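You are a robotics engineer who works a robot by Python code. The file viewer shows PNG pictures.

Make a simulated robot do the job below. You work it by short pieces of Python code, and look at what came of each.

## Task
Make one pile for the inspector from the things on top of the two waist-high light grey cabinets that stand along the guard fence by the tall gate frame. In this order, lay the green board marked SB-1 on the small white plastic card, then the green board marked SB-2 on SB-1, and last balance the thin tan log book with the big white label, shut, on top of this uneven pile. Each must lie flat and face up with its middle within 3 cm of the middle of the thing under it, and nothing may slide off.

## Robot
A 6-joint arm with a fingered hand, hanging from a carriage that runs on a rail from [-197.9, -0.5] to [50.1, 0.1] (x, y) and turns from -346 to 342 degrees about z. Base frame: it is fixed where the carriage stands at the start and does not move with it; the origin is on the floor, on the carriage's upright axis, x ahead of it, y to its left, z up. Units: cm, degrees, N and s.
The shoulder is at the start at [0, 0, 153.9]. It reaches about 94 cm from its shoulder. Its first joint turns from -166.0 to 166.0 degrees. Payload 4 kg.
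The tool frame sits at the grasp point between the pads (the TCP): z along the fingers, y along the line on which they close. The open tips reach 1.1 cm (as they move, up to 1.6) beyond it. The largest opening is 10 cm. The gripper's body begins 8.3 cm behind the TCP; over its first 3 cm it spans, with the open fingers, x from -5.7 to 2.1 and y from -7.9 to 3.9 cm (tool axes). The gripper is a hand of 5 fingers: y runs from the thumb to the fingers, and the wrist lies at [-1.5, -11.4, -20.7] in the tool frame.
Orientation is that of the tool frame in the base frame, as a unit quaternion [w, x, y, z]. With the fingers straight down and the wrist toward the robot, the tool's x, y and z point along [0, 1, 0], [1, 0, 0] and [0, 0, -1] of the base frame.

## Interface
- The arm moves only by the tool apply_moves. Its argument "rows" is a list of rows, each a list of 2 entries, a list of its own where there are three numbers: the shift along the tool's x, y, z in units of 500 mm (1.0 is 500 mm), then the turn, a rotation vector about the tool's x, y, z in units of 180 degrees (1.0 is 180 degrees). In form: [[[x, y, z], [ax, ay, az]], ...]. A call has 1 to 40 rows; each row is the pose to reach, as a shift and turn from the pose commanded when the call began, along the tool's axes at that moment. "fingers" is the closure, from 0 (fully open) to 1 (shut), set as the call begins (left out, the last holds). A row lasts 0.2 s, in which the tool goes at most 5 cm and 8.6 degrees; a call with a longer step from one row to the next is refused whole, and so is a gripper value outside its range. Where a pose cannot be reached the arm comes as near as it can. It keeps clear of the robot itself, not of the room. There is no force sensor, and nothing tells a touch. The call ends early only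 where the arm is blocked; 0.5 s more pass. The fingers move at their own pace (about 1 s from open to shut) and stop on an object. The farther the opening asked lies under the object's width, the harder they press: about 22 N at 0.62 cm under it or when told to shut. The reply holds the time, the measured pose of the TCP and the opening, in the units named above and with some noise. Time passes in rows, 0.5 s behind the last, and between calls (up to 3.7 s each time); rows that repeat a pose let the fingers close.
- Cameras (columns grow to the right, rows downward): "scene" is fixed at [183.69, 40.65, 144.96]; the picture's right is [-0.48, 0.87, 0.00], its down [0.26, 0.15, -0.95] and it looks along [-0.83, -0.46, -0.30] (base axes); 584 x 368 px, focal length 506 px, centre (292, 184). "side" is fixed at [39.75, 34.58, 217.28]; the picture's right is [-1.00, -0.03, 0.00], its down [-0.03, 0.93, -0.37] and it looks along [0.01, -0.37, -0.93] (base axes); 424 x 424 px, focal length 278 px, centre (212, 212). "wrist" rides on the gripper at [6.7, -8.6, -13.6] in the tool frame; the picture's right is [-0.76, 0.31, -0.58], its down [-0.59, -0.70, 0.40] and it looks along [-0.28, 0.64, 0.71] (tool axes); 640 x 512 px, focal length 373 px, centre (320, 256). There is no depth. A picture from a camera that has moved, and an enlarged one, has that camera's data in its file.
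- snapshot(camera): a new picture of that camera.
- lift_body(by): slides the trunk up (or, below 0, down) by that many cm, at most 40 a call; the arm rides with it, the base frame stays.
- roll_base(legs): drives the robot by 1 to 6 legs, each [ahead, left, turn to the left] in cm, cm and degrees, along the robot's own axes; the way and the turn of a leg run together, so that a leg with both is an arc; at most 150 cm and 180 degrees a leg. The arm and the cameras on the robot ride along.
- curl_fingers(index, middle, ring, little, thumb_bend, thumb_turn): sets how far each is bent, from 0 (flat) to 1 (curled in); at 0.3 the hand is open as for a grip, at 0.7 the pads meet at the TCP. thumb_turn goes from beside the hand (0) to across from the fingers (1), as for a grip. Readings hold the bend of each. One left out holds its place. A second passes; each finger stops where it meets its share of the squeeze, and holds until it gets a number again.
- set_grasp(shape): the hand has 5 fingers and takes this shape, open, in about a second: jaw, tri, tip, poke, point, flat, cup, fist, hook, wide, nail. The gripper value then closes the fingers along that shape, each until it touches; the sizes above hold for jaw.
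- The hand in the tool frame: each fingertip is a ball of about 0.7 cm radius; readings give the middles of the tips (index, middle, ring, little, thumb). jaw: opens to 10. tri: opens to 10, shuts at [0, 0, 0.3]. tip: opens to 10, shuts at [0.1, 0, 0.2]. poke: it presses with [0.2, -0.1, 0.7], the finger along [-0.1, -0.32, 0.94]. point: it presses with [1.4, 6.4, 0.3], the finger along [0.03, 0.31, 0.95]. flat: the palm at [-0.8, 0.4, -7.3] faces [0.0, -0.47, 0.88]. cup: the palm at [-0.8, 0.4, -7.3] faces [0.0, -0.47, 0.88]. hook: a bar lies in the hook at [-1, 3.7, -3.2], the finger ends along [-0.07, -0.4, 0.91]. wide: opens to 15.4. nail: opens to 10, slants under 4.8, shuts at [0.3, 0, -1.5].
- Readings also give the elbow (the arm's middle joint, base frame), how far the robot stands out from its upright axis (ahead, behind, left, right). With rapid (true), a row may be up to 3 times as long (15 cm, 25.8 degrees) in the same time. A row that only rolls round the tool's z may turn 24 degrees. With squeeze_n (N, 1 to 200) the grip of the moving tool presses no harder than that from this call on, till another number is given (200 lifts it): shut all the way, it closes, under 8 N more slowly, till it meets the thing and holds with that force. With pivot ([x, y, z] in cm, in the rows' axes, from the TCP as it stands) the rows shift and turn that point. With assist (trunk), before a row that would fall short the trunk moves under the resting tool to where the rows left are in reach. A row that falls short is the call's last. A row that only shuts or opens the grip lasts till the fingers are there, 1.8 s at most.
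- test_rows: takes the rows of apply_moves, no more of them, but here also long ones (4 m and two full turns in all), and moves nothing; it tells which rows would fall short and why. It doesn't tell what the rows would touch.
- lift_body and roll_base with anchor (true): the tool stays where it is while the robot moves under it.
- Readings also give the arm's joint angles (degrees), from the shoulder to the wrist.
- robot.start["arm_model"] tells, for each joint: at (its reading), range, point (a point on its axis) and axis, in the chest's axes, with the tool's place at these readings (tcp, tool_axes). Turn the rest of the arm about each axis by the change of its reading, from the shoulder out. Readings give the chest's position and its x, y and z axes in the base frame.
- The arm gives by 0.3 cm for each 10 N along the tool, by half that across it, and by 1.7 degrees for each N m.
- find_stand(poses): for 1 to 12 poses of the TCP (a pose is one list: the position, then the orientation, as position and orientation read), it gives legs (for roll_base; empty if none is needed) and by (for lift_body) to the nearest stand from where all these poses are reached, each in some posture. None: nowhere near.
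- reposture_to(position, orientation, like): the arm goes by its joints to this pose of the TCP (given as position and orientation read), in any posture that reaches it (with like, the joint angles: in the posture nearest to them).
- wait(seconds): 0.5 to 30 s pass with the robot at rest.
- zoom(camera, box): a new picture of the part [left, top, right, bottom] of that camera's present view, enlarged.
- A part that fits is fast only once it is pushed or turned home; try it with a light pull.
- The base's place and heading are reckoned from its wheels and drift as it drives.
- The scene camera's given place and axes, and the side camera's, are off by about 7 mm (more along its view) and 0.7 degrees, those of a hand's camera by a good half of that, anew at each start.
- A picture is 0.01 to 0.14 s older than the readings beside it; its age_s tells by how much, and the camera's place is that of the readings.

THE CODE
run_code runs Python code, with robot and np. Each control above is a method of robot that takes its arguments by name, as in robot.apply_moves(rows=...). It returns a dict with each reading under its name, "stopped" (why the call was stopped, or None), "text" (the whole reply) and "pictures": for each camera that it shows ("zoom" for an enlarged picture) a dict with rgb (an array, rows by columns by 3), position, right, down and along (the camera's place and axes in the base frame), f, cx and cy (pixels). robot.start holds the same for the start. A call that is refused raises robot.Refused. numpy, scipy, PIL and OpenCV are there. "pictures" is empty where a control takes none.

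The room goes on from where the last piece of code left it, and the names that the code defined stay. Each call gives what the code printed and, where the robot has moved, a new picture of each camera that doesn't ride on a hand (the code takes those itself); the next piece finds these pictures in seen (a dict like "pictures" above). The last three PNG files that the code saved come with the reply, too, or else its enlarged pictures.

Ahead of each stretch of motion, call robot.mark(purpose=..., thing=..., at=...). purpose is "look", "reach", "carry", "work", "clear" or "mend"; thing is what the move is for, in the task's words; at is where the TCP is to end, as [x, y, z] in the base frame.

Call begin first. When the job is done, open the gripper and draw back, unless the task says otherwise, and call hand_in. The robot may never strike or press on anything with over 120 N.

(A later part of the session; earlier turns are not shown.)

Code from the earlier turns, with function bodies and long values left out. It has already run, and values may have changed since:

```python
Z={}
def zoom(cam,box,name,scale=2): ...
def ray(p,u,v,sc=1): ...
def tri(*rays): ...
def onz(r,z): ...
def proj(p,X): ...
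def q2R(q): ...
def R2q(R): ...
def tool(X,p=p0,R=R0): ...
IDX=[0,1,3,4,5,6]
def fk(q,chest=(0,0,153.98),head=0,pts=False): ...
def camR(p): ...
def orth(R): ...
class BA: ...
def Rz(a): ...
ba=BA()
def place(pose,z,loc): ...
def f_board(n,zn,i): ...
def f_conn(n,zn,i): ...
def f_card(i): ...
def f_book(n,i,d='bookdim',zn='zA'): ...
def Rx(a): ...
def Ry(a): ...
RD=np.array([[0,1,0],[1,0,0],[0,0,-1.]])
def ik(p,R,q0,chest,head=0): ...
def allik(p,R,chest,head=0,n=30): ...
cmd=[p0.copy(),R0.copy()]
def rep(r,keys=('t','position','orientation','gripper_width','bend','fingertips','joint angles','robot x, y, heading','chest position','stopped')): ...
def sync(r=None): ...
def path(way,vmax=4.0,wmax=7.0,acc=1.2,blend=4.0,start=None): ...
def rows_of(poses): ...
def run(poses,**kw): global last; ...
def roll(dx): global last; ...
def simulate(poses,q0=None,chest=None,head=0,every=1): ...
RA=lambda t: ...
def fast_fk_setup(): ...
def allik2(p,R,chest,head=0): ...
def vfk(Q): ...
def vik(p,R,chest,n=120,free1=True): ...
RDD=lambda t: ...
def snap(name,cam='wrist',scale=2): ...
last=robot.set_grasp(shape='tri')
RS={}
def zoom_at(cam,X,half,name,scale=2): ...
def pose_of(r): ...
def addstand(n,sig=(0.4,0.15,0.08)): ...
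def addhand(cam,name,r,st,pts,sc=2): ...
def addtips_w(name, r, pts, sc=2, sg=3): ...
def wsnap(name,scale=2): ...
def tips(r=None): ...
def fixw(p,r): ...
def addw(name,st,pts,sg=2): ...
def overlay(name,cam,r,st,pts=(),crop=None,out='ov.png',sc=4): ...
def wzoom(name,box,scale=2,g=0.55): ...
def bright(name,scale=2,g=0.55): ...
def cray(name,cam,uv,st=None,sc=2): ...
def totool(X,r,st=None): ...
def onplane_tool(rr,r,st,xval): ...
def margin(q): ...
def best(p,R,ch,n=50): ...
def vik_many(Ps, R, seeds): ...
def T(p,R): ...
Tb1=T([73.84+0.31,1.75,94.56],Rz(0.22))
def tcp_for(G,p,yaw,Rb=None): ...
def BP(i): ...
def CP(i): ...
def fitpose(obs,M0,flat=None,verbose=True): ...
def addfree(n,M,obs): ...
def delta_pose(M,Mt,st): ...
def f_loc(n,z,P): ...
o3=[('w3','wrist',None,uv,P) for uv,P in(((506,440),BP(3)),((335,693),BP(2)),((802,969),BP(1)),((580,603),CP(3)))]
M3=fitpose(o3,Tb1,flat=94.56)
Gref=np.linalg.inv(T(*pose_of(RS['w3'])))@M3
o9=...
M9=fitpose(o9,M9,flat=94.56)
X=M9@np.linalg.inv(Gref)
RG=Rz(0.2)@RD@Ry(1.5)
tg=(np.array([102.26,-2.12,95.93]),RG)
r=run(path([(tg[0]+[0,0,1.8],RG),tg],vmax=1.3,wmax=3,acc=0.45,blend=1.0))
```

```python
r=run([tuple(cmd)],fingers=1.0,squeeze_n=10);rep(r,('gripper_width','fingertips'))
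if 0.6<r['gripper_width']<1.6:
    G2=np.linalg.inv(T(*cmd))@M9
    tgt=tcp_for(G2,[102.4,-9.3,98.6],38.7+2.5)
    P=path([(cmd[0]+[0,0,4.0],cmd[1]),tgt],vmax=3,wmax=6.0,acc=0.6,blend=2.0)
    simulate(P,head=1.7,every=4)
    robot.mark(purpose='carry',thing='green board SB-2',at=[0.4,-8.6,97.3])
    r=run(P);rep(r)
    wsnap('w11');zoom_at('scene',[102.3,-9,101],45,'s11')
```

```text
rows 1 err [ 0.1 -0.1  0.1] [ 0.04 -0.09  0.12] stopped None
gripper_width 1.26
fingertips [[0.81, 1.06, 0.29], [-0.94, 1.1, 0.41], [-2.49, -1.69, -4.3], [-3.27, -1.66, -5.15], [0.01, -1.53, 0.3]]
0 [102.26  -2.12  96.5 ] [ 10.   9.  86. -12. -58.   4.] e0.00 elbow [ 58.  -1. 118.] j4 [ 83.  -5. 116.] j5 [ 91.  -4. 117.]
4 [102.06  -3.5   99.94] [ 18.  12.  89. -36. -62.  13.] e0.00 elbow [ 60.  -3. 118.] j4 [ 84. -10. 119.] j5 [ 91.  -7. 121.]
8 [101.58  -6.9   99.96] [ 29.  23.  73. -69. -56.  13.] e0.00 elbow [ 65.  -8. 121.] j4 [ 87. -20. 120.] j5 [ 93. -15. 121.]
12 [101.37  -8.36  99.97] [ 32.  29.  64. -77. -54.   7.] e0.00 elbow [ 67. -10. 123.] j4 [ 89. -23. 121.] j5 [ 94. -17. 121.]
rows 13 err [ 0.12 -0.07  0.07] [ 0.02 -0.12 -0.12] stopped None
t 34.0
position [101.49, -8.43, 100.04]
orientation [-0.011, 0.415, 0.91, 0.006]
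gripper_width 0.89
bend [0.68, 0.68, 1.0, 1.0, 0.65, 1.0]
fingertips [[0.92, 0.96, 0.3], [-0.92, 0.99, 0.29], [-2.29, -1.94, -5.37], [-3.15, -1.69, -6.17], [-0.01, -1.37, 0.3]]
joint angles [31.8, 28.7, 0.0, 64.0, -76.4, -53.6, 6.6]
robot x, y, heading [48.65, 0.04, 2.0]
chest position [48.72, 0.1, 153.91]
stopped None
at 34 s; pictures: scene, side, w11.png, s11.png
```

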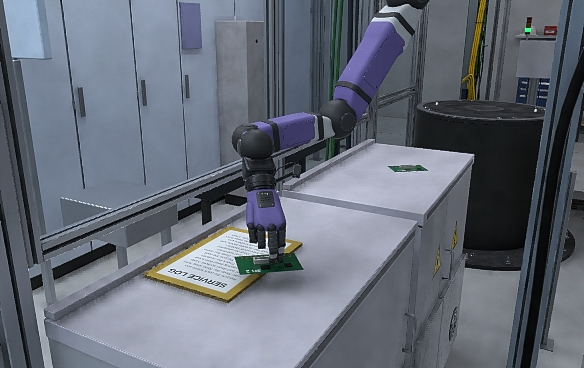

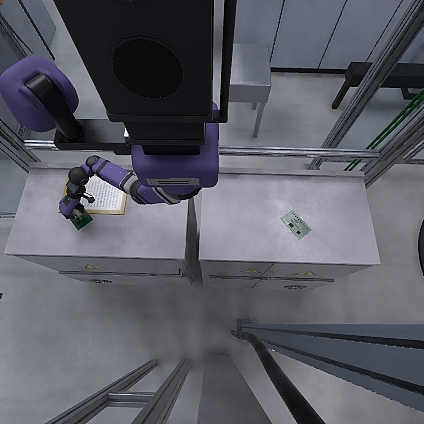

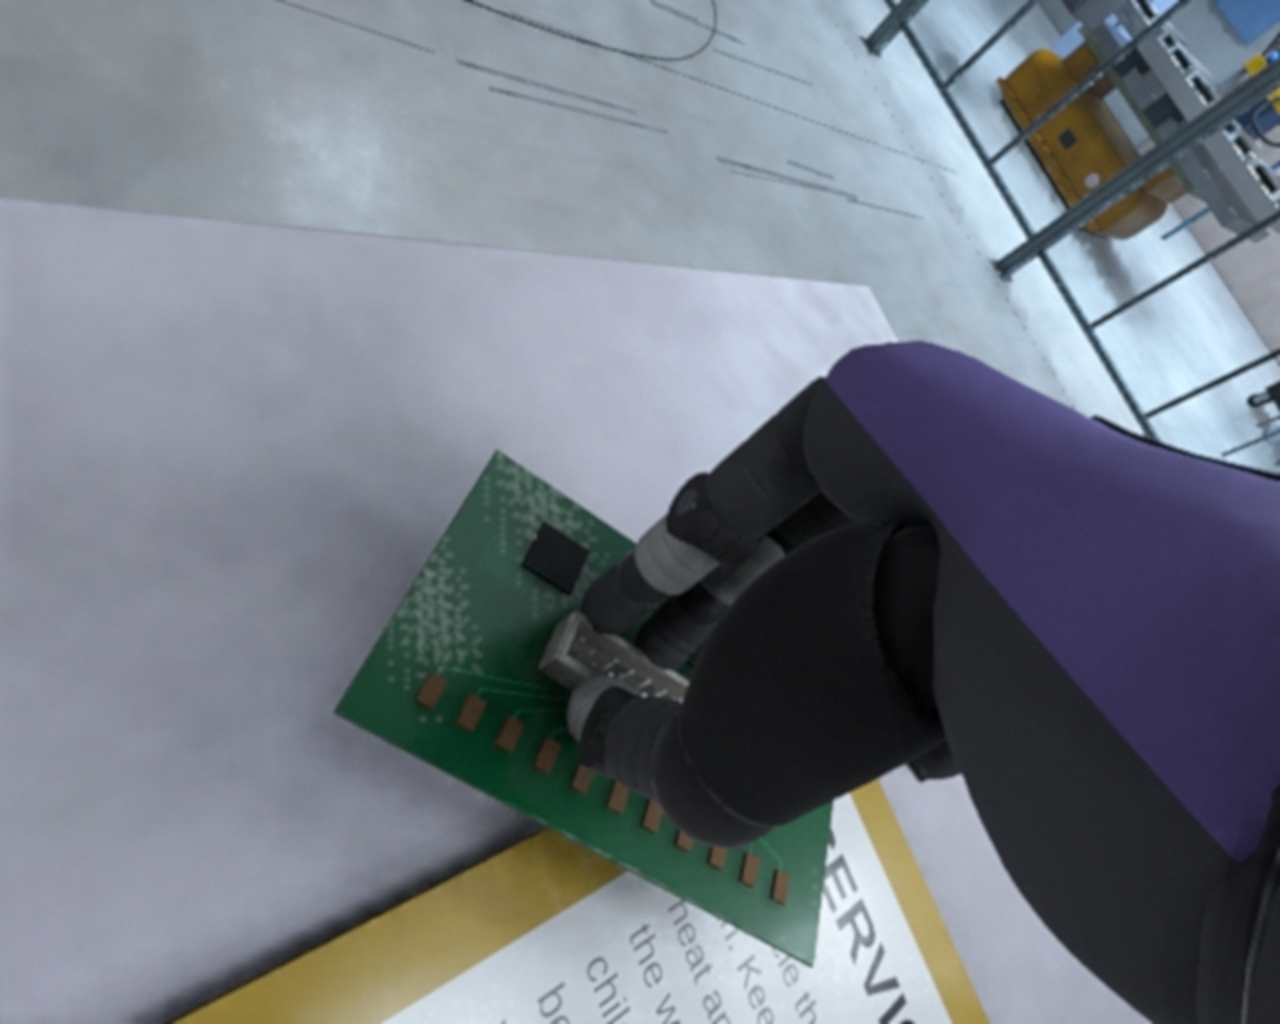

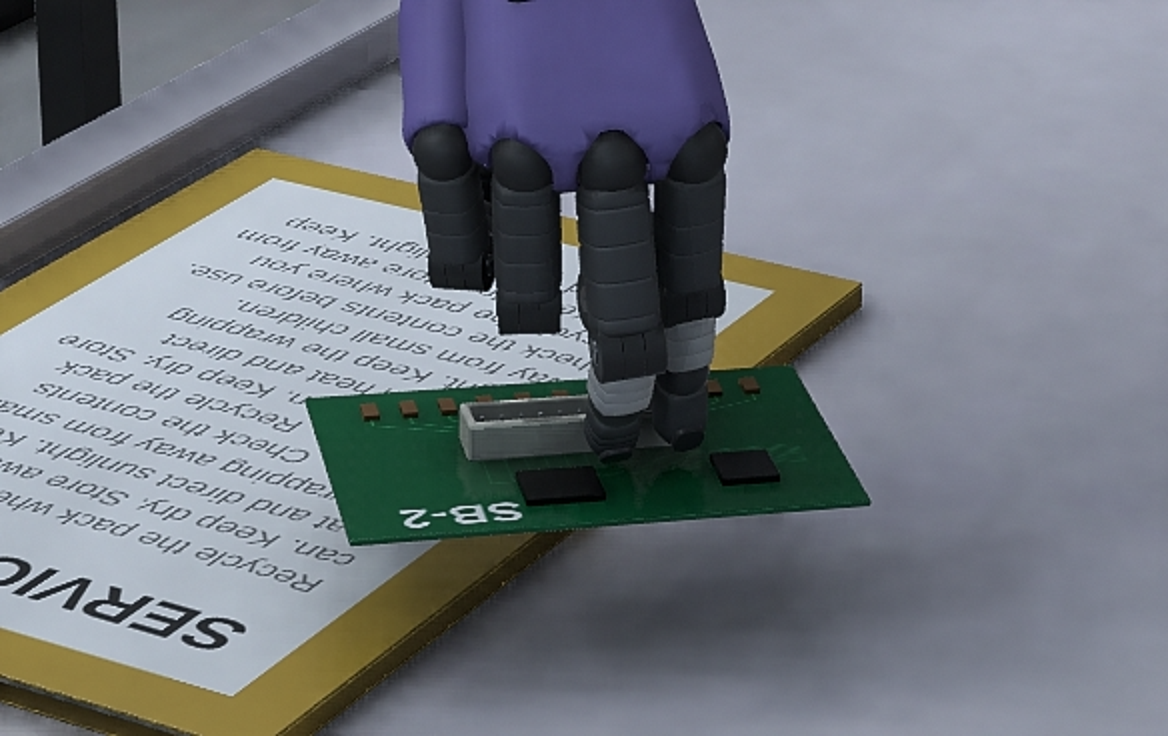

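```python
r=roll(-101.0)
wsnap('w12');zoom_at('scene',[1,-9,101],31,'s12');zoom_at('side',[1,-9,100],30,'d12')
```

```text
t: 39.3
position: [0.06, -9.43, 100.04]
orientation: [-0.01, 0.422, 0.907, 0.006]
gripper_width: 0.85
shape: tri
bend: [0.68, 0.67, 1.0, 1.0, 0.65, 1.0]
fingertips: [[0.88, 0.89, 0.33], [-0.74, 0.96, 0.43], [-2.33, -1.86, -5.47], [-3.26, -1.74, -6.29], [-0.01, -1.37, 0.3]]
joint angles: [31.8, 28.6, 0.0, 64.2, -76.4, -53.6, 6.8]
elbow: [-34.41, -10.87, 123.01]
trunk travel left (down, up): [-49.2, 10.8]
robot x, y, heading: [-52.5, -0.24, 1.1]
stands out: [58.2, 9.7, 9.8, 29.7]
chest position: [-52.62, -0.16, 153.83]
chest axes: [[0.9999, 0.0156, 0.0], [-0.0156, 0.9999, 0.0001], [0.0, -0.0001, 1.0]]
at 39 s; pictures: scene, side, w12.png, s12.png, d12.png
```

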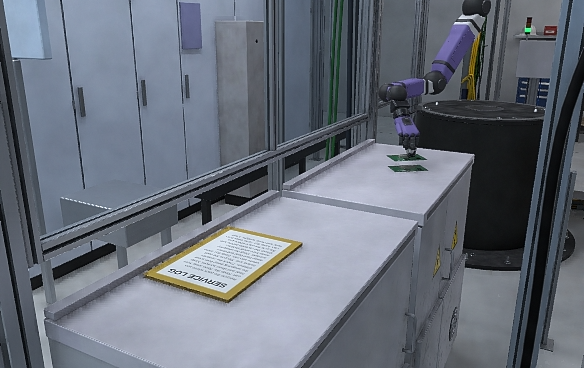

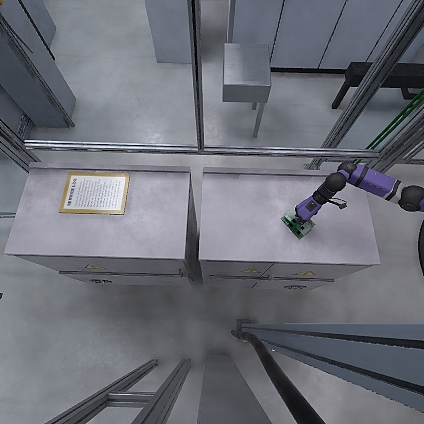

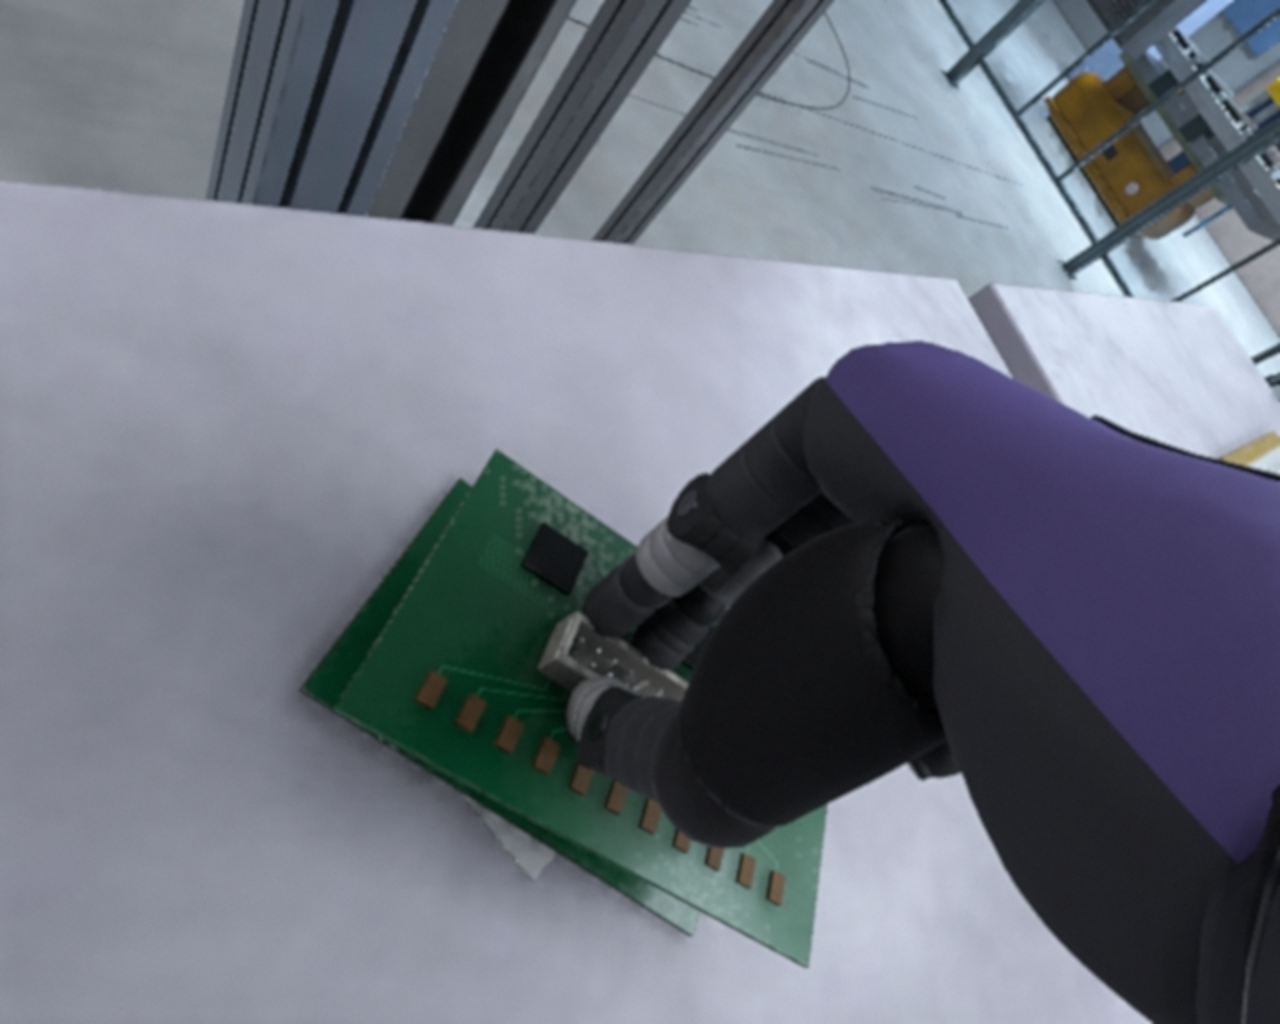

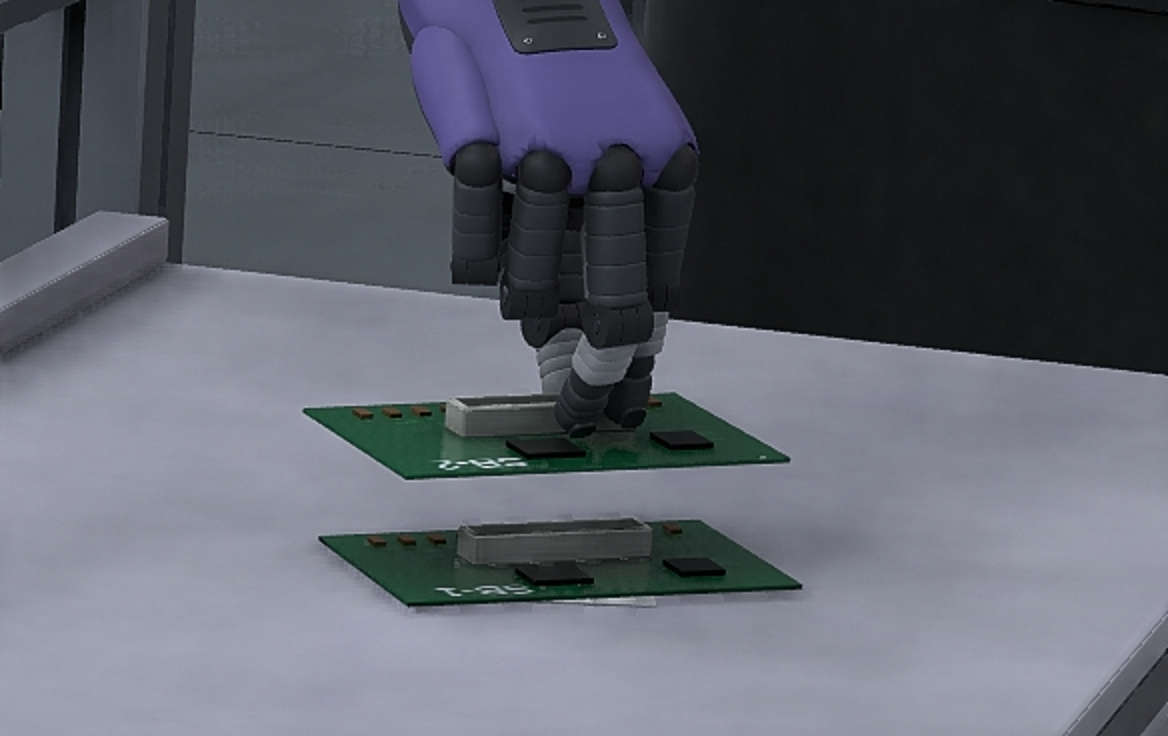

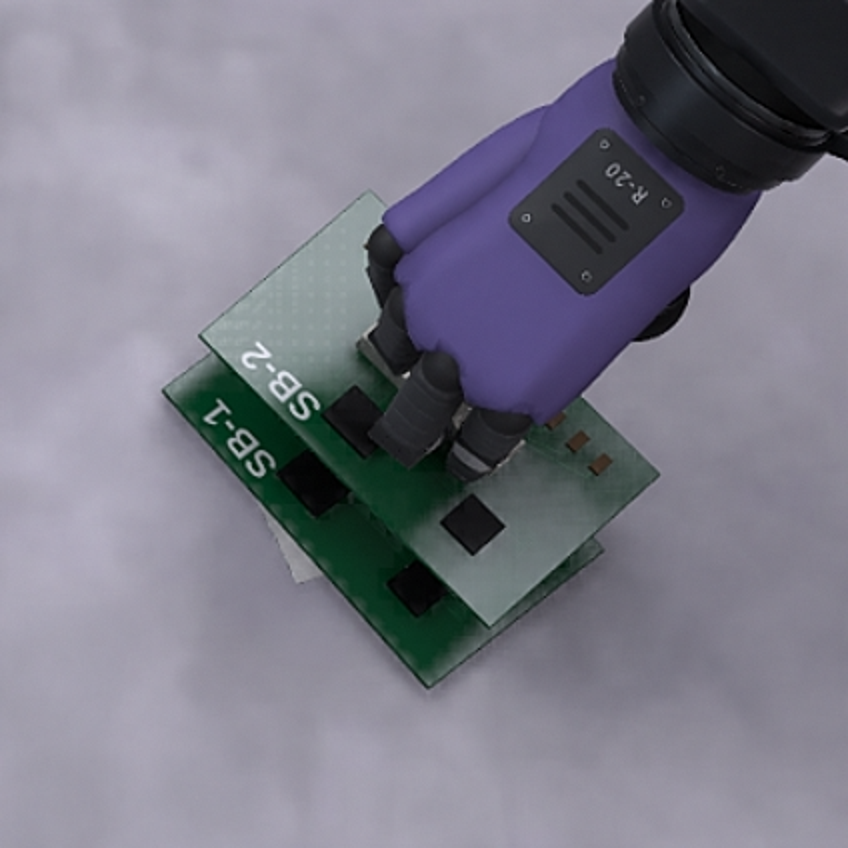

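```python
addstand('st3',(0.8,0.8,0.1))
addhand('scene','s12',last,'st3',{'sc3':(602,35),'sc4':(528,40)})
addhand('side','d12',last,'st3',{'sc1':(666,203),'sc2':(605,145),'sc3':(586,276),'sc4':(526,217)})
o1=[('s12','scene',None,uv,BP(i)) for i,uv in enumerate([(409,604),(318,537),(700,520),(802,585)])]+[('d12','side',None,uv,BP(i)) for i,uv in((0,(163,390)),(2,(604,549)),(3,(430,686)))]
o1w=[('w12','wrist','st3',uv,BP(i)) for i,uv in((3,(461,479)),(2,(301,689)),(1,(692,935)))]
o2=[('s12','scene',None,uv,BP(i)) for i,uv in enumerate([(405,477),(303,410),(674,393),(790,460)])]+[('d12','side',None,uv,BP(i)) for i,uv in enumerate([(199,334),(368,190),(660,474),(491,626)])]
o2w=[('w12','wrist','st3',uv,P) for uv,P in(((497,450),BP(3)),((335,709),BP(2)),((808,967),BP(1)),((580,612),CP(3)))]
M1=fitpose(o1,T([1.14,-9.56,94.67],Rz(38.7)));M2=fitpose(o2,T([1.14,-9.56,98.6],Rz(38.7)))
addw('w12','st3',[(o[3],f_loc('p1',.08,o[4])) for o in o1w])
addfree('f12',M2,o2+o2w)
ba.solve();ba.show('p1','card','zA','zB','st','wrist')
M1=fitpose(o1+o1w,M1);M2=fitpose(o2+o2w,M2);print(np.linalg.inv(M1)@M2)
```

```text
pos [ 1.12 -9.58 94.63] ypr [38.7  -0.14  0.06] rms 0.49 max 1.1 sd [0.05 0.03 0.04 0.3  0.44 0.27]
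pos [  0.68 -10.44  98.57] ypr [42.02  1.27 -0.7 ] rms 0.44 max 0.9 sd [0.04 0.03 0.04 0.29 0.43 0.23]
rms 0.634908438505608
  big wrist w2tip4 [ 3.97 -1.47]
wrist_t [ 0.2   0.01 -0.85] +- [0.06 0.06 0.05]
wrist_r [ 0.25 -0.28 -0.73] +- [0.13 0.14 0.15]
zA [94.59] +- [0.06]
zB [94.59] +- [0.05]
card [ 1.15 -9.55 21.39] +- [0.08 0.09 0.22]
carddim [4.29 2.68] +- [0.02 0.01]
st1 [-0.06  0.33  0.03] +- [0.09 0.09 0.05]
st2 [-0.18  0.19 -0.02] +- [0.08 0.09 0.04]
p1 [ 1.12 -9.55 38.73] +- [0.08 0.09 0.18]
st3 [-0.32  0.14 -0.03] +- [0.08 0.09 0.05]
pos [ 1.12 -9.56 94.64] ypr [38.76 -0.03  0.02] rms 0.46 max 1.0 sd [0.03 0.02 0.03 0.25 0.41 0.18]
pos [  0.69 -10.42  98.61] ypr [42.01  1.46 -0.7 ] rms 0.54 max 1.4 sd [0.02 0.02 0.02 0.23 0.37 0.15]
[[ 1.   -0.06  0.03 -0.87]
 [ 0.06  1.    0.01 -0.4 ]
 [-0.03 -0.01  1.    3.96]
 [ 0.    0.    0.    1.  ]]
at 39 s; pictures: none, as the robot has not moved
```

```python
Mp1=T([1.12,-9.56,94.64],Rz(38.74))
Mt=Mp1@T([-0.1,0,1.2],np.eye(3));tg=delta_pose(M2,Mt,'st3');print(tg[0])
r=run(path([(tg[0]+[0,0,1.1],tg[1]),tg],vmax=0.8,wmax=2.2,acc=0.3,blend=0.8));rep(r)
wsnap('w13');zoom_at('scene',[1,-9,98],25,'s13');zoom_at('side',[1,-9,98],30,'d13')
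```

```text
[ 0.46 -8.62 97.29]
rows 6 err [-0.09  0.07 -0.04] [-0.05  0.02 -0.07] stopped None
t 40.7
position [0.37, -8.55, 97.25]
orientation [-0.01, 0.448, 0.894, 0.02]
gripper_width 0.85
bend [0.68, 0.68, 1.0, 1.0, 0.65, 1.0]
fingertips [[0.88, 0.89, 0.33], [-0.86, 1.09, 0.41], [-2.33, -1.86, -5.47], [-3.26, -1.74, -6.29], [0.07, -1.52, 0.29]]
joint angles [30.8, 25.8, 0.0, 62.7, -67.4, -50.8, 0.8]
robot x, y, heading [-52.52, -0.24, 1.1]
chest position [-52.64, -0.17, 153.83]
stopped None
at 41 s; pictures: scene, side, w13.png, s13.png, d13.png
```

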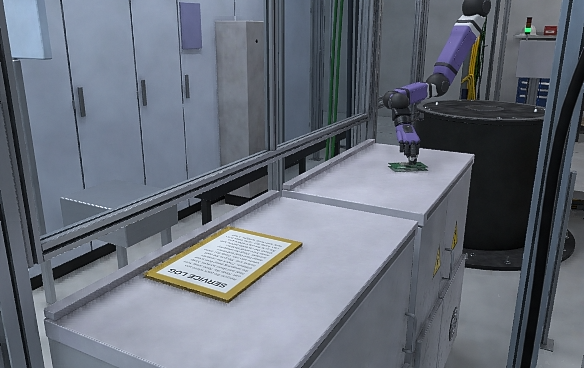

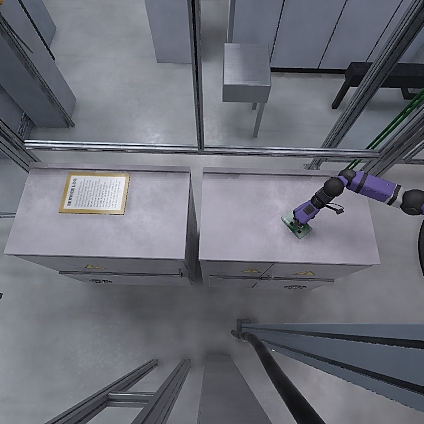

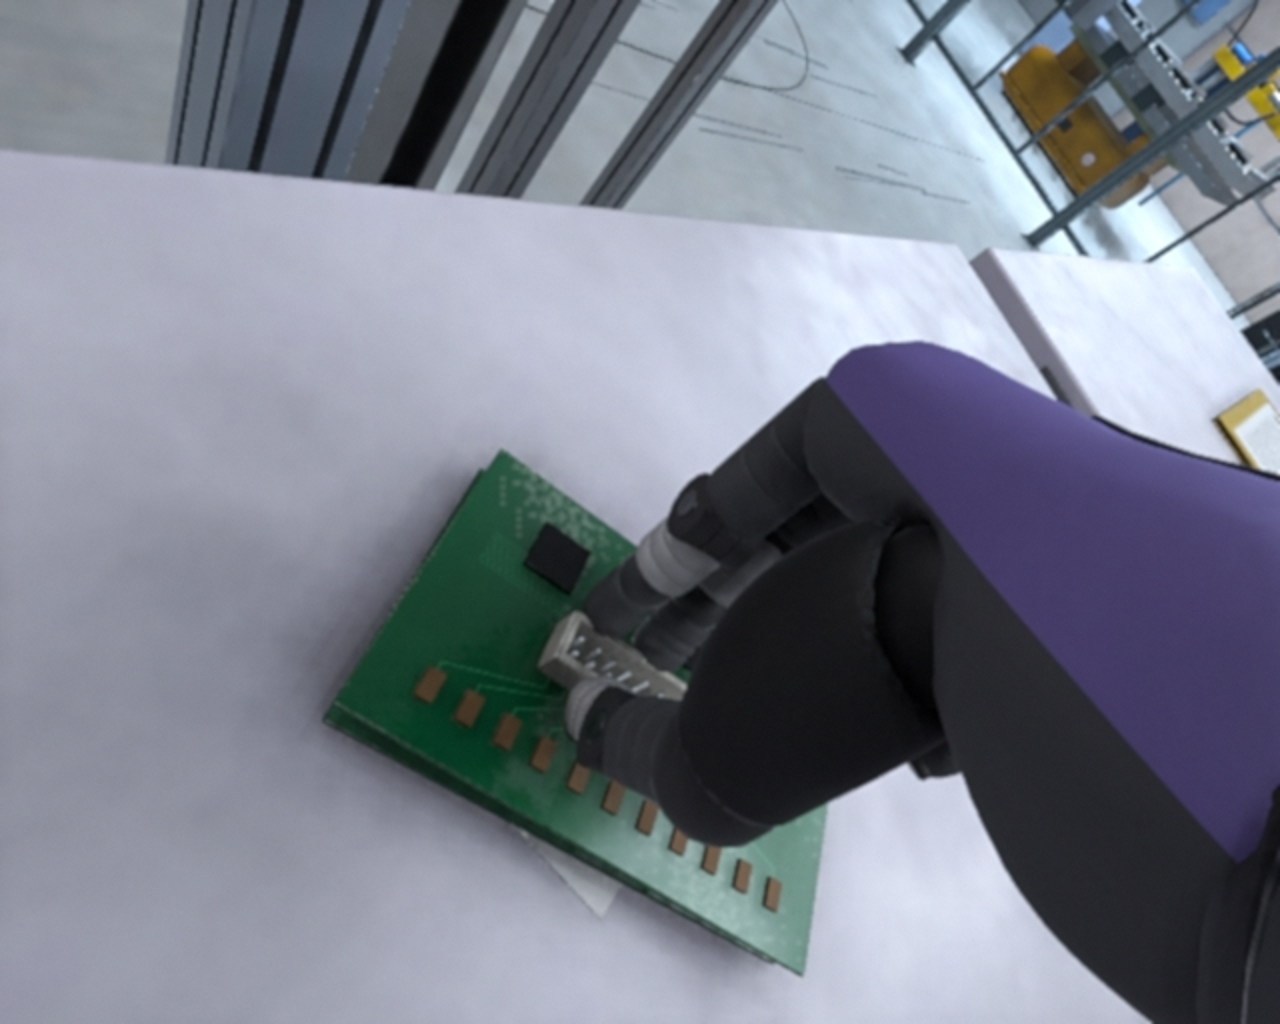

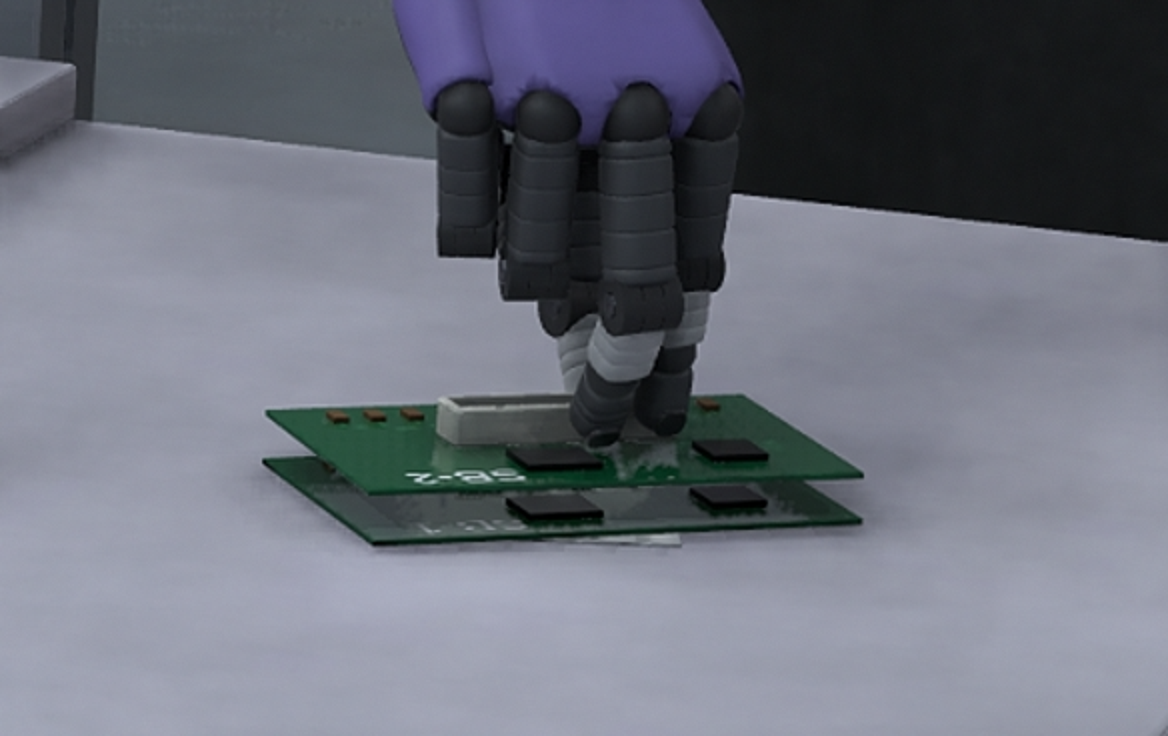

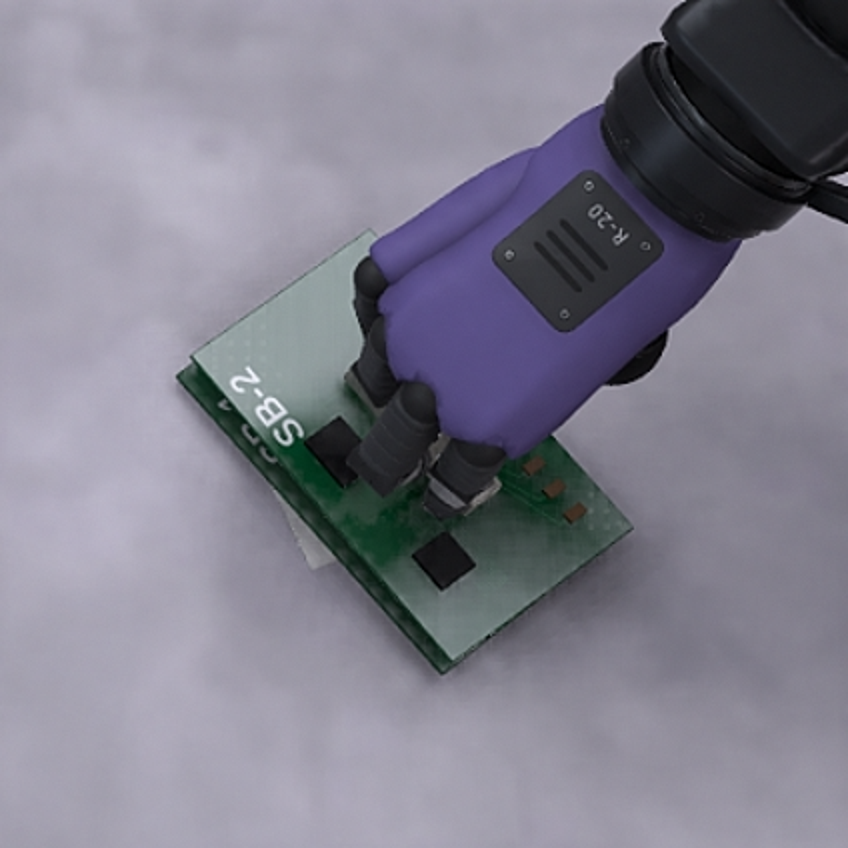

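```python
o1=[('s13','scene',None,uv,BP(i)) for i,uv in((0,(373,541)),(1,(262,460)),(3,(862,519)))]+[('d13','side',None,uv,BP(i)) for i,uv in((0,(177,376)),(3,(444,673)))]+[('w13','wrist','st3',uv,BP(i)) for i,uv in((3,(481,469)),(2,(323,719)))]
o2=[('s13','scene',None,uv,BP(i)) for i,uv in enumerate([(369,491),(265,411),(742,395),(863,473)])]+[('d13','side',None,uv,BP(i)) for i,uv in enumerate([(191,357),(369,228),(634,528),(454,660)])]+[('w13','wrist','st3',uv,P) for uv,P in(((502,450),BP(3)),((335,703),BP(2)),((803,975),BP(1)),((581,612),CP(3)))]
M1=fitpose(o1,M1);M2=fitpose(o2,Mt);print(np.linalg.inv(M1)@M2);print(np.linalg.inv(Mp1)@M2)
```

```text
pos [ 1.03 -9.55 94.62] ypr [38.42 -0.17  0.  ] rms 0.63 max 1.1 sd [0.04 0.02 0.03 0.3  0.5  0.23]
pos [ 0.93 -9.63 95.83] ypr [37.3  -0.32 -0.09] rms 0.6 max 1.1 sd [0.02 0.02 0.02 0.2  0.32 0.15]
[[ 1.    0.02 -0.   -0.11]
 [-0.02  1.    0.   -0.  ]
 [ 0.   -0.    1.    1.22]
 [ 0.    0.    0.    1.  ]]
[[ 1.    0.03 -0.01 -0.19]
 [-0.03  1.    0.    0.06]
 [ 0.01 -0.    1.    1.19]
 [ 0.    0.    0.    1.  ]]
at 41 s; pictures: none, as the robot has not moved
```

```python
HR=-60
up=cmd[0]+[0,0,3.5]
Pn=[tuple(cmd)]*2+path([(up,cmd[1]),((5.6,-23.0,101),Rz(HR-1.0)@RD)],vmax=3.5,wmax=8,acc=0.7,blend=1.6)
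q=simulate(Pn,head=0.9,every=3)
print('drag')
st=(np.array([98.35,-22.4,94.5]),Rz(HR)@RD);en=(np.array([78,4.6,94.5]),Rz(HR+45)@RD)
q=simulate(path([en],start=st),q0=q,chest=(40,0,153.9),every=2)
print('grip')
for psi in(50,54):
  for phi in(28,36):
    for zc in(130,124):
      for cx in(6,2,-2):
        R=Rz(psi)@RDD(phi);d=Rz(psi)@[0,-1,0]
        out=[]
        for p in(np.array([71.4,9.6,96])-4*d,np.array([71.4,9.6,96]),np.array([71.4,9.6,100])):
            qq,e=ik(p,R,[-35,50,0,45,70,0,0],(cx,0,zc));out.append((qq[IDX].round(0).astype(int).tolist(),round(e,1)))
        print(psi,phi,zc,cx,out, fk(qq,(cx,0,zc),0,True)[2][2].round(0))
```

```text
0 [ 0.46 -8.62 97.29] [ 31.  26.  62. -67. -51.   1.] e0.00 elbow [-36. -10. 122.] j4 [-14. -22. 118.] j5 [ -8. -18. 118.]
3 [ 0.46 -8.62 99.33] [ 31.  27.  65. -72. -52.   7.] e0.00 elbow [-35. -10. 122.] j4 [-14. -23. 120.] j5 [ -8. -18. 120.]
6 [  1.27 -10.87 100.83] [ 31.  23.  75. -63. -56.  15.] e0.00 elbow [-37.  -9. 121.] j4 [-15. -22. 121.] j5 [ -9. -17. 121.]
9 [  2.49 -14.31 100.87] [ 26.  17.  83. -34. -62.  12.] e0.00 elbow [-40.  -6. 119.] j4 [-17. -17. 120.] j5 [ -9. -16. 121.]
12 [  3.72 -17.74 100.92] [ 17.  17.  83.  10. -63.  -1.] e0.00 elbow [-39.  -4. 120.] j4 [-14. -11. 120.] j5 [ -7. -15. 122.]
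15 [  4.91 -21.08 100.97] [ 10.  26.  71.  44. -58.  -7.] e0.00 elbow [-33.  -3. 122.] j4 [ -9.  -7. 121.] j5 [ -4. -14. 122.]
18 [  5.55 -22.86 101.  ] [  9.  32.  60.  54. -54.  -3.] e0.00 elbow [-30.  -3. 124.] j4 [ -5.  -7. 122.] j5 [ -1. -14. 122.]
19 [  5.6 -23.  101. ] [  9.  33.  59.  55. -54.  -2.] e0.00 elbow [-30.  -3. 125.] j4 [ -5.  -7. 122.] j5 [ -1. -14. 122.]
drag
0 [ 97.69 -21.52  94.5 ] [  8.  30.  51.  43. -47.  10.] e0.00 elbow [ 62.  -3. 124.] j4 [ 86.  -7. 116.] j5 [ 90. -13. 115.]
2 [ 94.39 -17.14  94.5 ] [  5.  20.  67.  44. -51.   3.] e0.00 elbow [ 56.  -1. 120.] j4 [ 81.  -3. 115.] j5 [ 86.  -9. 115.]
4 [ 89.98 -11.3   94.5 ] [ -1.   9.  83.  44. -54.  -2.] e0.00 elbow [ 50.   0. 118.] j4 [ 75.   1. 115.] j5 [ 80.  -5. 115.]
6 [85.58 -5.45 94.5 ] [ -8.   0.  94.  43. -56.  -5.] e0.00 elbow [ 44.   1. 117.] j4 [ 69.   4. 115.] j5 [ 75.  -1. 115.]
8 [81.17  0.39 94.5 ] [-16.  -8. 102.  42. -56.  -5.] e0.00 elbow [ 39.  -0. 117.] j4 [ 63.   7. 115.] j5 [ 70.   3. 115.]
10 [78.4   4.07 94.5 ] [-23. -12. 106.  43. -56.  -5.] e0.00 elbow [ 36.  -1. 117.] j4 [ 60.   8. 115.] j5 [ 67.   6. 115.]
11 [78.   4.6 94.5] [-24. -12. 106.  43. -56.  -4.] e0.00 elbow [ 36.  -2. 117.] j4 [ 59.   9. 115.] j5 [ 67.   6. 115.]
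grip
50 28 130 6 [([-40, 35, 50, 81, 10, 5], np.float64(0.0)), ([-35, 37, 46, 77, 11, 7], np.float64(0.0)), ([-35, 35, 59, 75, 8, -4], np.float64(0.0))] [ 26.  14. 102.]
50 28 130 2 [([-37, 48, 23, 81, 13, 19], np.float64(0.0)), ([-33, 51, 18, 77, 14, 21], np.float64(0.5)), ([-33, 44, 41, 74, 10, 5], np.float64(0.0))] [ 26.  15. 106.]
50 28 130 -2 [([-34, 52, 17, 76, 14, 20], np.float64(1.8)), ([-30, 52, 17, 71, 15, 19], np.float64(2.5)), ([-31, 55, 17, 72, 14, 17], np.float64(1.1))] [ 26.  17. 112.]
50 28 124 6 [([-40, 33, 67, 79, 7, -10], np.float64(0.0)), ([-35, 35, 64, 74, 7, -8], np.float64(0.0)), ([-35, 35, 71, 73, 5, -16], np.float64(0.0))] [26. 14. 96.]
50 28 124 2 [([-37, 40, 54, 77, 8, -3], np.float64(0.0)), ([-33, 42, 48, 73, 9, -1], np.float64(0.0)), ([-33, 42, 58, 72, 6, -9], np.float64(0.0))] [25. 15. 99.]
50 28 124 -2 [([-35, 51, 30, 76, 11, 9], np.float64(0.0)), ([-31, 57, 17, 73, 14, 15], np.float64(0.4)), ([-31, 51, 38, 71, 9, 1], np.float64(0.0))] [ 25.  16. 104.]
50 36 130 6 [([-40, 33, 60, 80, 0, -3], np.float64(0.0)), ([-35, 35, 57, 75, 1, -2], np.float64(0.0)), ([-35, 35, 65, 75, -2, -10], np.float64(0.0))] [ 26.  14. 102.]
50 36 130 2 [([-37, 41, 45, 77, 2, 4], np.float64(0.0)), ([-33, 44, 39, 73, 3, 7], np.float64(0.0)), ([-33, 42, 51, 73, 0, -3], np.float64(0.0))] [ 25.  15. 105.]
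50 36 130 -2 [([-34, 55, 15, 75, 6, 19], np.float64(0.4)), ([-30, 56, 15, 70, 7, 18], np.float64(1.2)), ([-31, 55, 24, 71, 5, 10], np.float64(0.0))] [ 26.  17. 112.]
50 36 124 6 [([-40, 34, 72, 80, -2, -16], np.float64(0.0)), ([-35, 35, 69, 75, -3, -14], np.float64(0.0)), ([-35, 37, 75, 76, -4, -21], np.float64(0.0))] [27. 15. 96.]
50 36 124 2 [([-37, 40, 61, 77, -1, -10], np.float64(0.0)), ([-33, 42, 56, 73, -1, -7], np.float64(0.0)), ([-33, 43, 63, 73, -4, -15], np.float64(0.0))] [25. 15. 99.]
50 36 124 -2 [([-34, 48, 44, 74, 1, -2], np.float64(0.0)), ([-31, 52, 35, 71, 2, 3], np.float64(0.0)), ([-30, 51, 46, 71, -1, -7], np.float64(0.0))] [ 25.  16. 103.]
54 28 130 6 [([-39, 29, 61, 75, 9, 0], np.float64(0.0)), ([-35, 32, 56, 71, 10, 2], np.float64(0.0)), ([-34, 31, 67, 70, 7, -7], np.float64(0.0))] [ 24.  12. 100.]
54 28 130 2 [([-36, 37, 47, 73, 11, 6], np.float64(0.0)), ([-32, 41, 38, 70, 13, 10], np.float64(0.0)), ([-32, 38, 53, 68, 9, -1], np.float64(0.0))] [ 24.  14. 103.]
54 28 130 -2 [([-34, 51, 18, 74, 16, 21], np.float64(0.4)), ([-30, 52, 18, 68, 17, 19], np.float64(1.3)), ([-30, 50, 28, 68, 14, 11], np.float64(0.0))] [ 25.  15. 109.]
54 28 124 6 [([-39, 28, 75, 74, 5, -13], np.float64(0.0)), ([-34, 31, 71, 69, 5, -11], np.float64(0.0)), ([-34, 31, 77, 69, 2, -18], np.float64(0.0))] [25. 13. 94.]
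54 28 124 2 [([-36, 34, 64, 71, 6, -8], np.float64(0.0)), ([-32, 37, 58, 67, 7, -5], np.float64(0.0)), ([-32, 37, 66, 66, 4, -12], np.float64(0.0))] [24. 13. 97.]
54 28 124 -2 [([-34, 42, 49, 70, 9, -1], np.float64(0.0)), ([-30, 47, 39, 66, 11, 4], np.float64(0.0)), ([-30, 45, 51, 65, 7, -5], np.float64(0.0))] [ 23.  14. 100.]
54 36 130 6 [([-39, 29, 69, 75, -1, -7], np.float64(0.0)), ([-34, 31, 64, 70, -1, -5], np.float64(0.0)), ([-34, 31, 72, 71, -3, -13], np.float64(0.0))] [ 25.  13. 100.]
54 36 130 2 [([-36, 35, 57, 72, 0, -2], np.float64(0.0)), ([-32, 38, 51, 68, 1, 1], np.float64(0.0)), ([-32, 38, 60, 68, -2, -7], np.float64(0.0))] [ 24.  13. 103.]
54 36 130 -2 [([-34, 44, 39, 70, 3, 6], np.float64(0.0)), ([-30, 51, 24, 67, 7, 14], np.float64(0.0)), ([-30, 46, 43, 66, 1, 1], np.float64(0.0))] [ 24.  14. 107.]
54 36 124 6 [([-39, 30, 79, 75, -4, -19], np.float64(0.0)), ([-34, 32, 75, 71, -5, -16], np.float64(0.0)), ([-34, 33, 81, 72, -7, -23], np.float64(0.0))] [25. 13. 95.]
54 36 124 2 [([-36, 35, 69, 72, -3, -14], np.float64(0.0)), ([-32, 38, 64, 68, -3, -11], np.float64(0.0)), ([-32, 39, 70, 69, -6, -17], np.float64(0.0))] [24. 14. 97.]
54 36 124 -2 [([-34, 42, 56, 70, -2, -7], np.float64(0.0)), ([-30, 46, 49, 66, -1, -4], np.float64(0.0)), ([-30, 46, 56, 66, -4, -11], np.float64(0.0))] [ 23.  14. 101.]
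at 41 s; pictures: none, as the robot has not moved
```

```python
robot.mark(purpose='clear',thing='green board SB-2',at=[5.6,-23.0,101])
Pn=[(cmd[0]+[0,0,0.0],cmd[1]),(cmd[0]+[0,0,0.05],cmd[1])]+path([(up,cmd[1]),((5.6,-23.0,101),Rz(HR-1.0)@RD)],vmax=3.5,wmax=8,acc=0.6,blend=1.4)
r=run(Pn,fingers=0.76);rep(r)
zoom_at('scene',[1,-9,96],20,'s14');zoom_at('side',[1,-9,97],25,'d14')
```

```text
rows 21 err [-0.07  0.03 -0.03] [0.33 0.09 0.07] stopped None
t 46.2
position [5.53, -22.97, 100.97]
orientation [-0.003, 0.968, 0.251, 0.0]
gripper_width 2.09
bend [0.59, 0.6, 0.94, 0.96, 0.61, 1.0]
fingertips [[0.91, 1.93, 0.39], [-1.0, 1.91, 0.49], [-2.29, -1.65, -4.12], [-3.27, -1.53, -4.87], [0.03, -1.95, 0.26]]
joint angles [8.9, 32.4, 0.0, 59.3, 54.6, -54.3, -2.1]
robot x, y, heading [-52.52, -0.24, 1.1]
chest position [-52.64, -0.17, 153.83]
stopped None
at 46 s; pictures: scene, side, s14.png, d14.png
```

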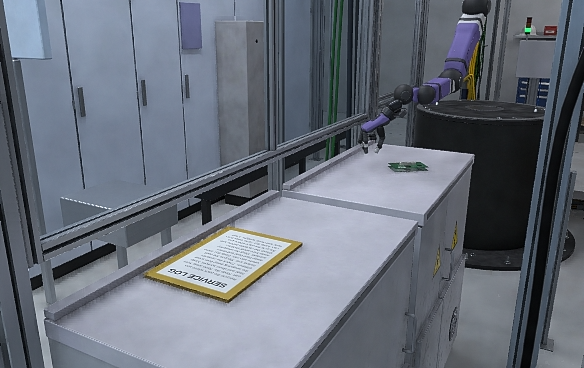

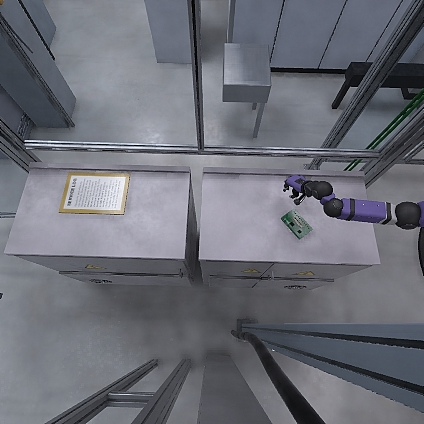

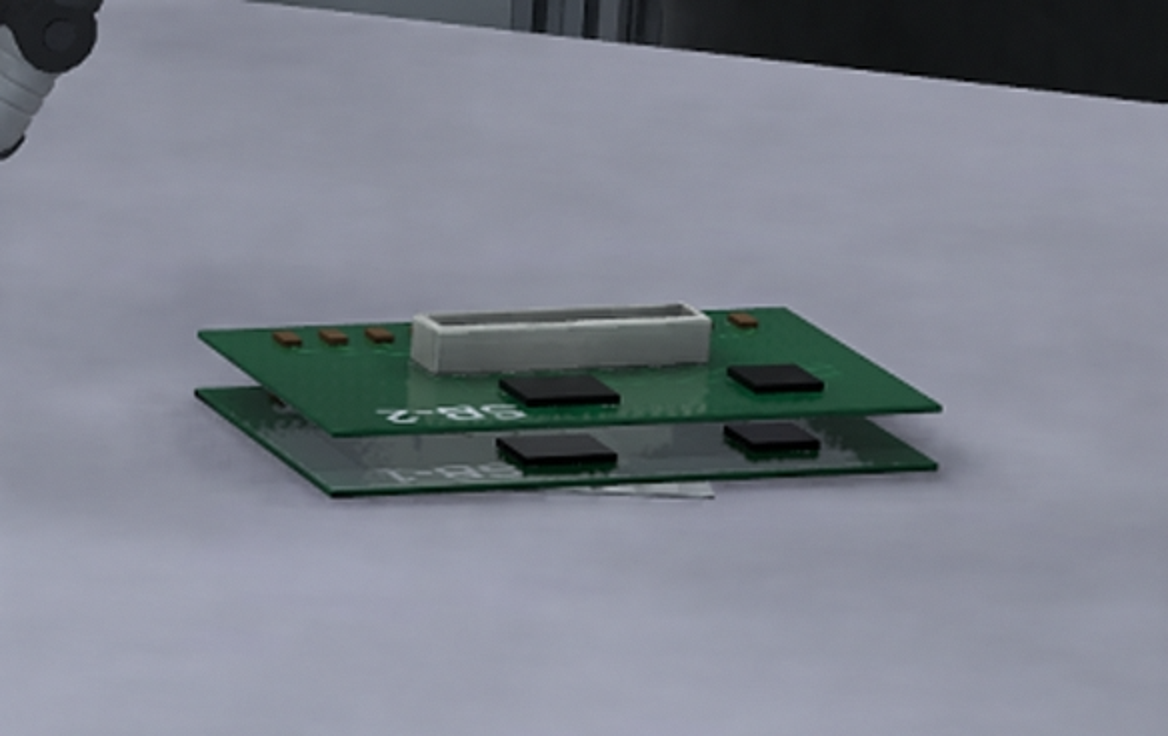

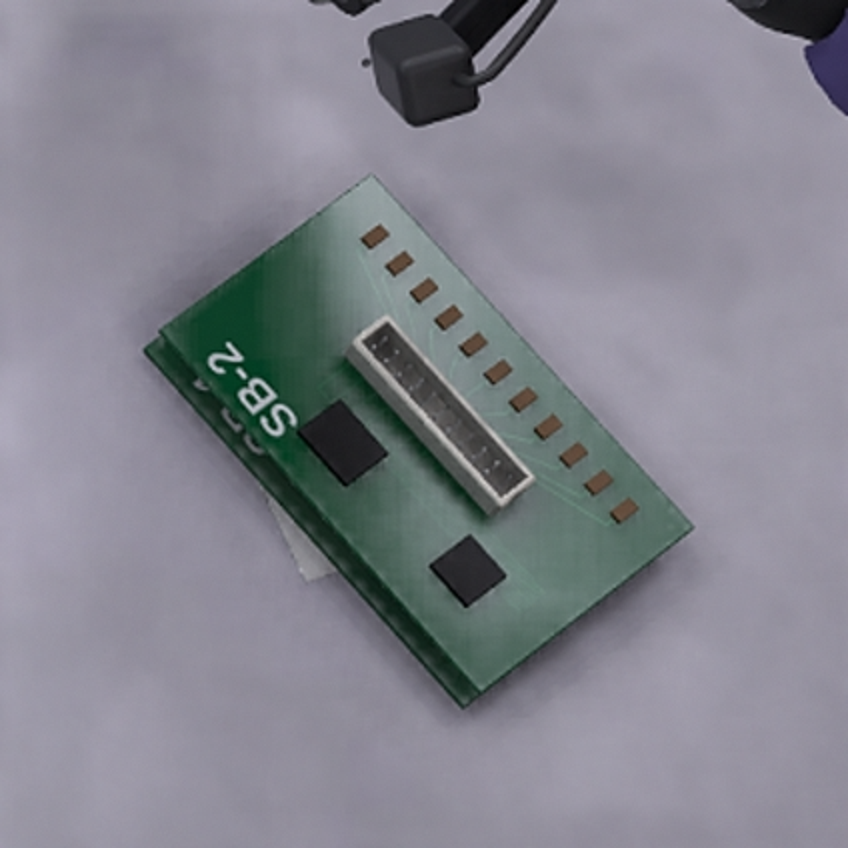

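```python
o2=[('s14','scene',None,uv,BP(i)) for i,uv in enumerate([(332,433),(198,331),(784,307),(942,406)])]+[('d14','side',None,uv,BP(i)) for i,uv in enumerate([(160,331),(372,175),(694,527),(479,692)])]
o2c=[('d14','side',None,uv,CP(i),3) for i,uv in enumerate([(352,341),(387,315),(538,480),(503,507)])]+[('s14','scene',None,uv,CP(i),3) for i,uv in enumerate([(438,333),(412,317),(682,303),(711,318)])]
Mp2=fitpose(o2,M2);fitpose(o2c,M2);print(np.linalg.inv(Mp1)@Mp2)
robot.mark(purpose='reach',thing='thin tan log book',at=[98.35,-22.4,94.6])
r=roll(92.8)
last=robot.set_grasp(shape='wide');rep(last);print(tips())
wsnap('w15');zoom_at('scene',[98,-22,99],62,'s15');zoom_at('side',[98,-22,97],45,'d15')
```

```text
pos [ 0.98 -9.61 95.86] ypr [38.17  0.11  0.06] rms 0.43 max 0.9 sd [0.03 0.02 0.02 0.19 0.29 0.18]
pos [ 0.95 -9.6  95.81] ypr [38.97 -0.73  0.31] rms 0.46 max 1.1 sd [0.06 0.05 0.04 0.67 2.6  0.79]
[[ 1.    0.01  0.   -0.14]
 [-0.01  1.   -0.    0.05]
 [-0.    0.    1.    1.22]
 [ 0.    0.    0.    1.  ]]
t: 51.1
position: [98.17, -23.81, 100.97]
orientation: [-0.003, 0.97, 0.242, 0.0]
gripper_width: 2.09
shape: tri
bend: [0.59, 0.6, 0.94, 0.96, 0.61, 1.0]
fingertips: [[0.91, 1.93, 0.39], [-1.0, 1.91, 0.49], [-2.29, -1.65, -4.12], [-3.27, -1.53, -4.87], [0.03, -1.95, 0.26]]
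joint angles: [8.9, 32.4, 0.0, 59.3, 54.6, -54.3, -2.1]
elbow: [63.14, -3.8, 124.5]
trunk travel left (down, up): [-49.2, 10.8]
robot x, y, heading: [40.69, -0.03, -0.4]
stands out: [61.5, 9.4, 9.4, 29.3]
chest position: [40.46, 0.13, 153.98]
chest axes: [[1.0, -0.0044, 0.0], [0.0044, 1.0, 0.0], [0.0, 0.0, 1.0]]
t 52.0
position [98.21, -23.81, 100.98]
orientation [-0.003, 0.97, 0.242, 0.0]
gripper_width 15.25
bend [0.12, 0.15, 0.17, 0.1, 0.01, 1.0]
fingertips [[0.66, 8.14, -1.93], [-1.12, 8.07, -1.55], [-2.91, 7.49, -1.3], [-4.73, 6.74, -3.16], [-0.08, -8.44, -1.17]]
joint angles [8.9, 32.4, 0.0, 59.3, 54.5, -54.3, -2.1]
robot x, y, heading [40.72, -0.03, -0.4]
chest position [40.49, 0.13, 153.98]
stopped None
[[102.62 -30.7  102.86]
 [101.01 -31.47 102.48]
 [ 99.16 -31.8  102.23]
 [ 97.2  -32.   104.09]
 [ 94.18 -16.4  102.2 ]]
at 52 s; pictures: scene, side, w15.png, s15.png, d15.png
```

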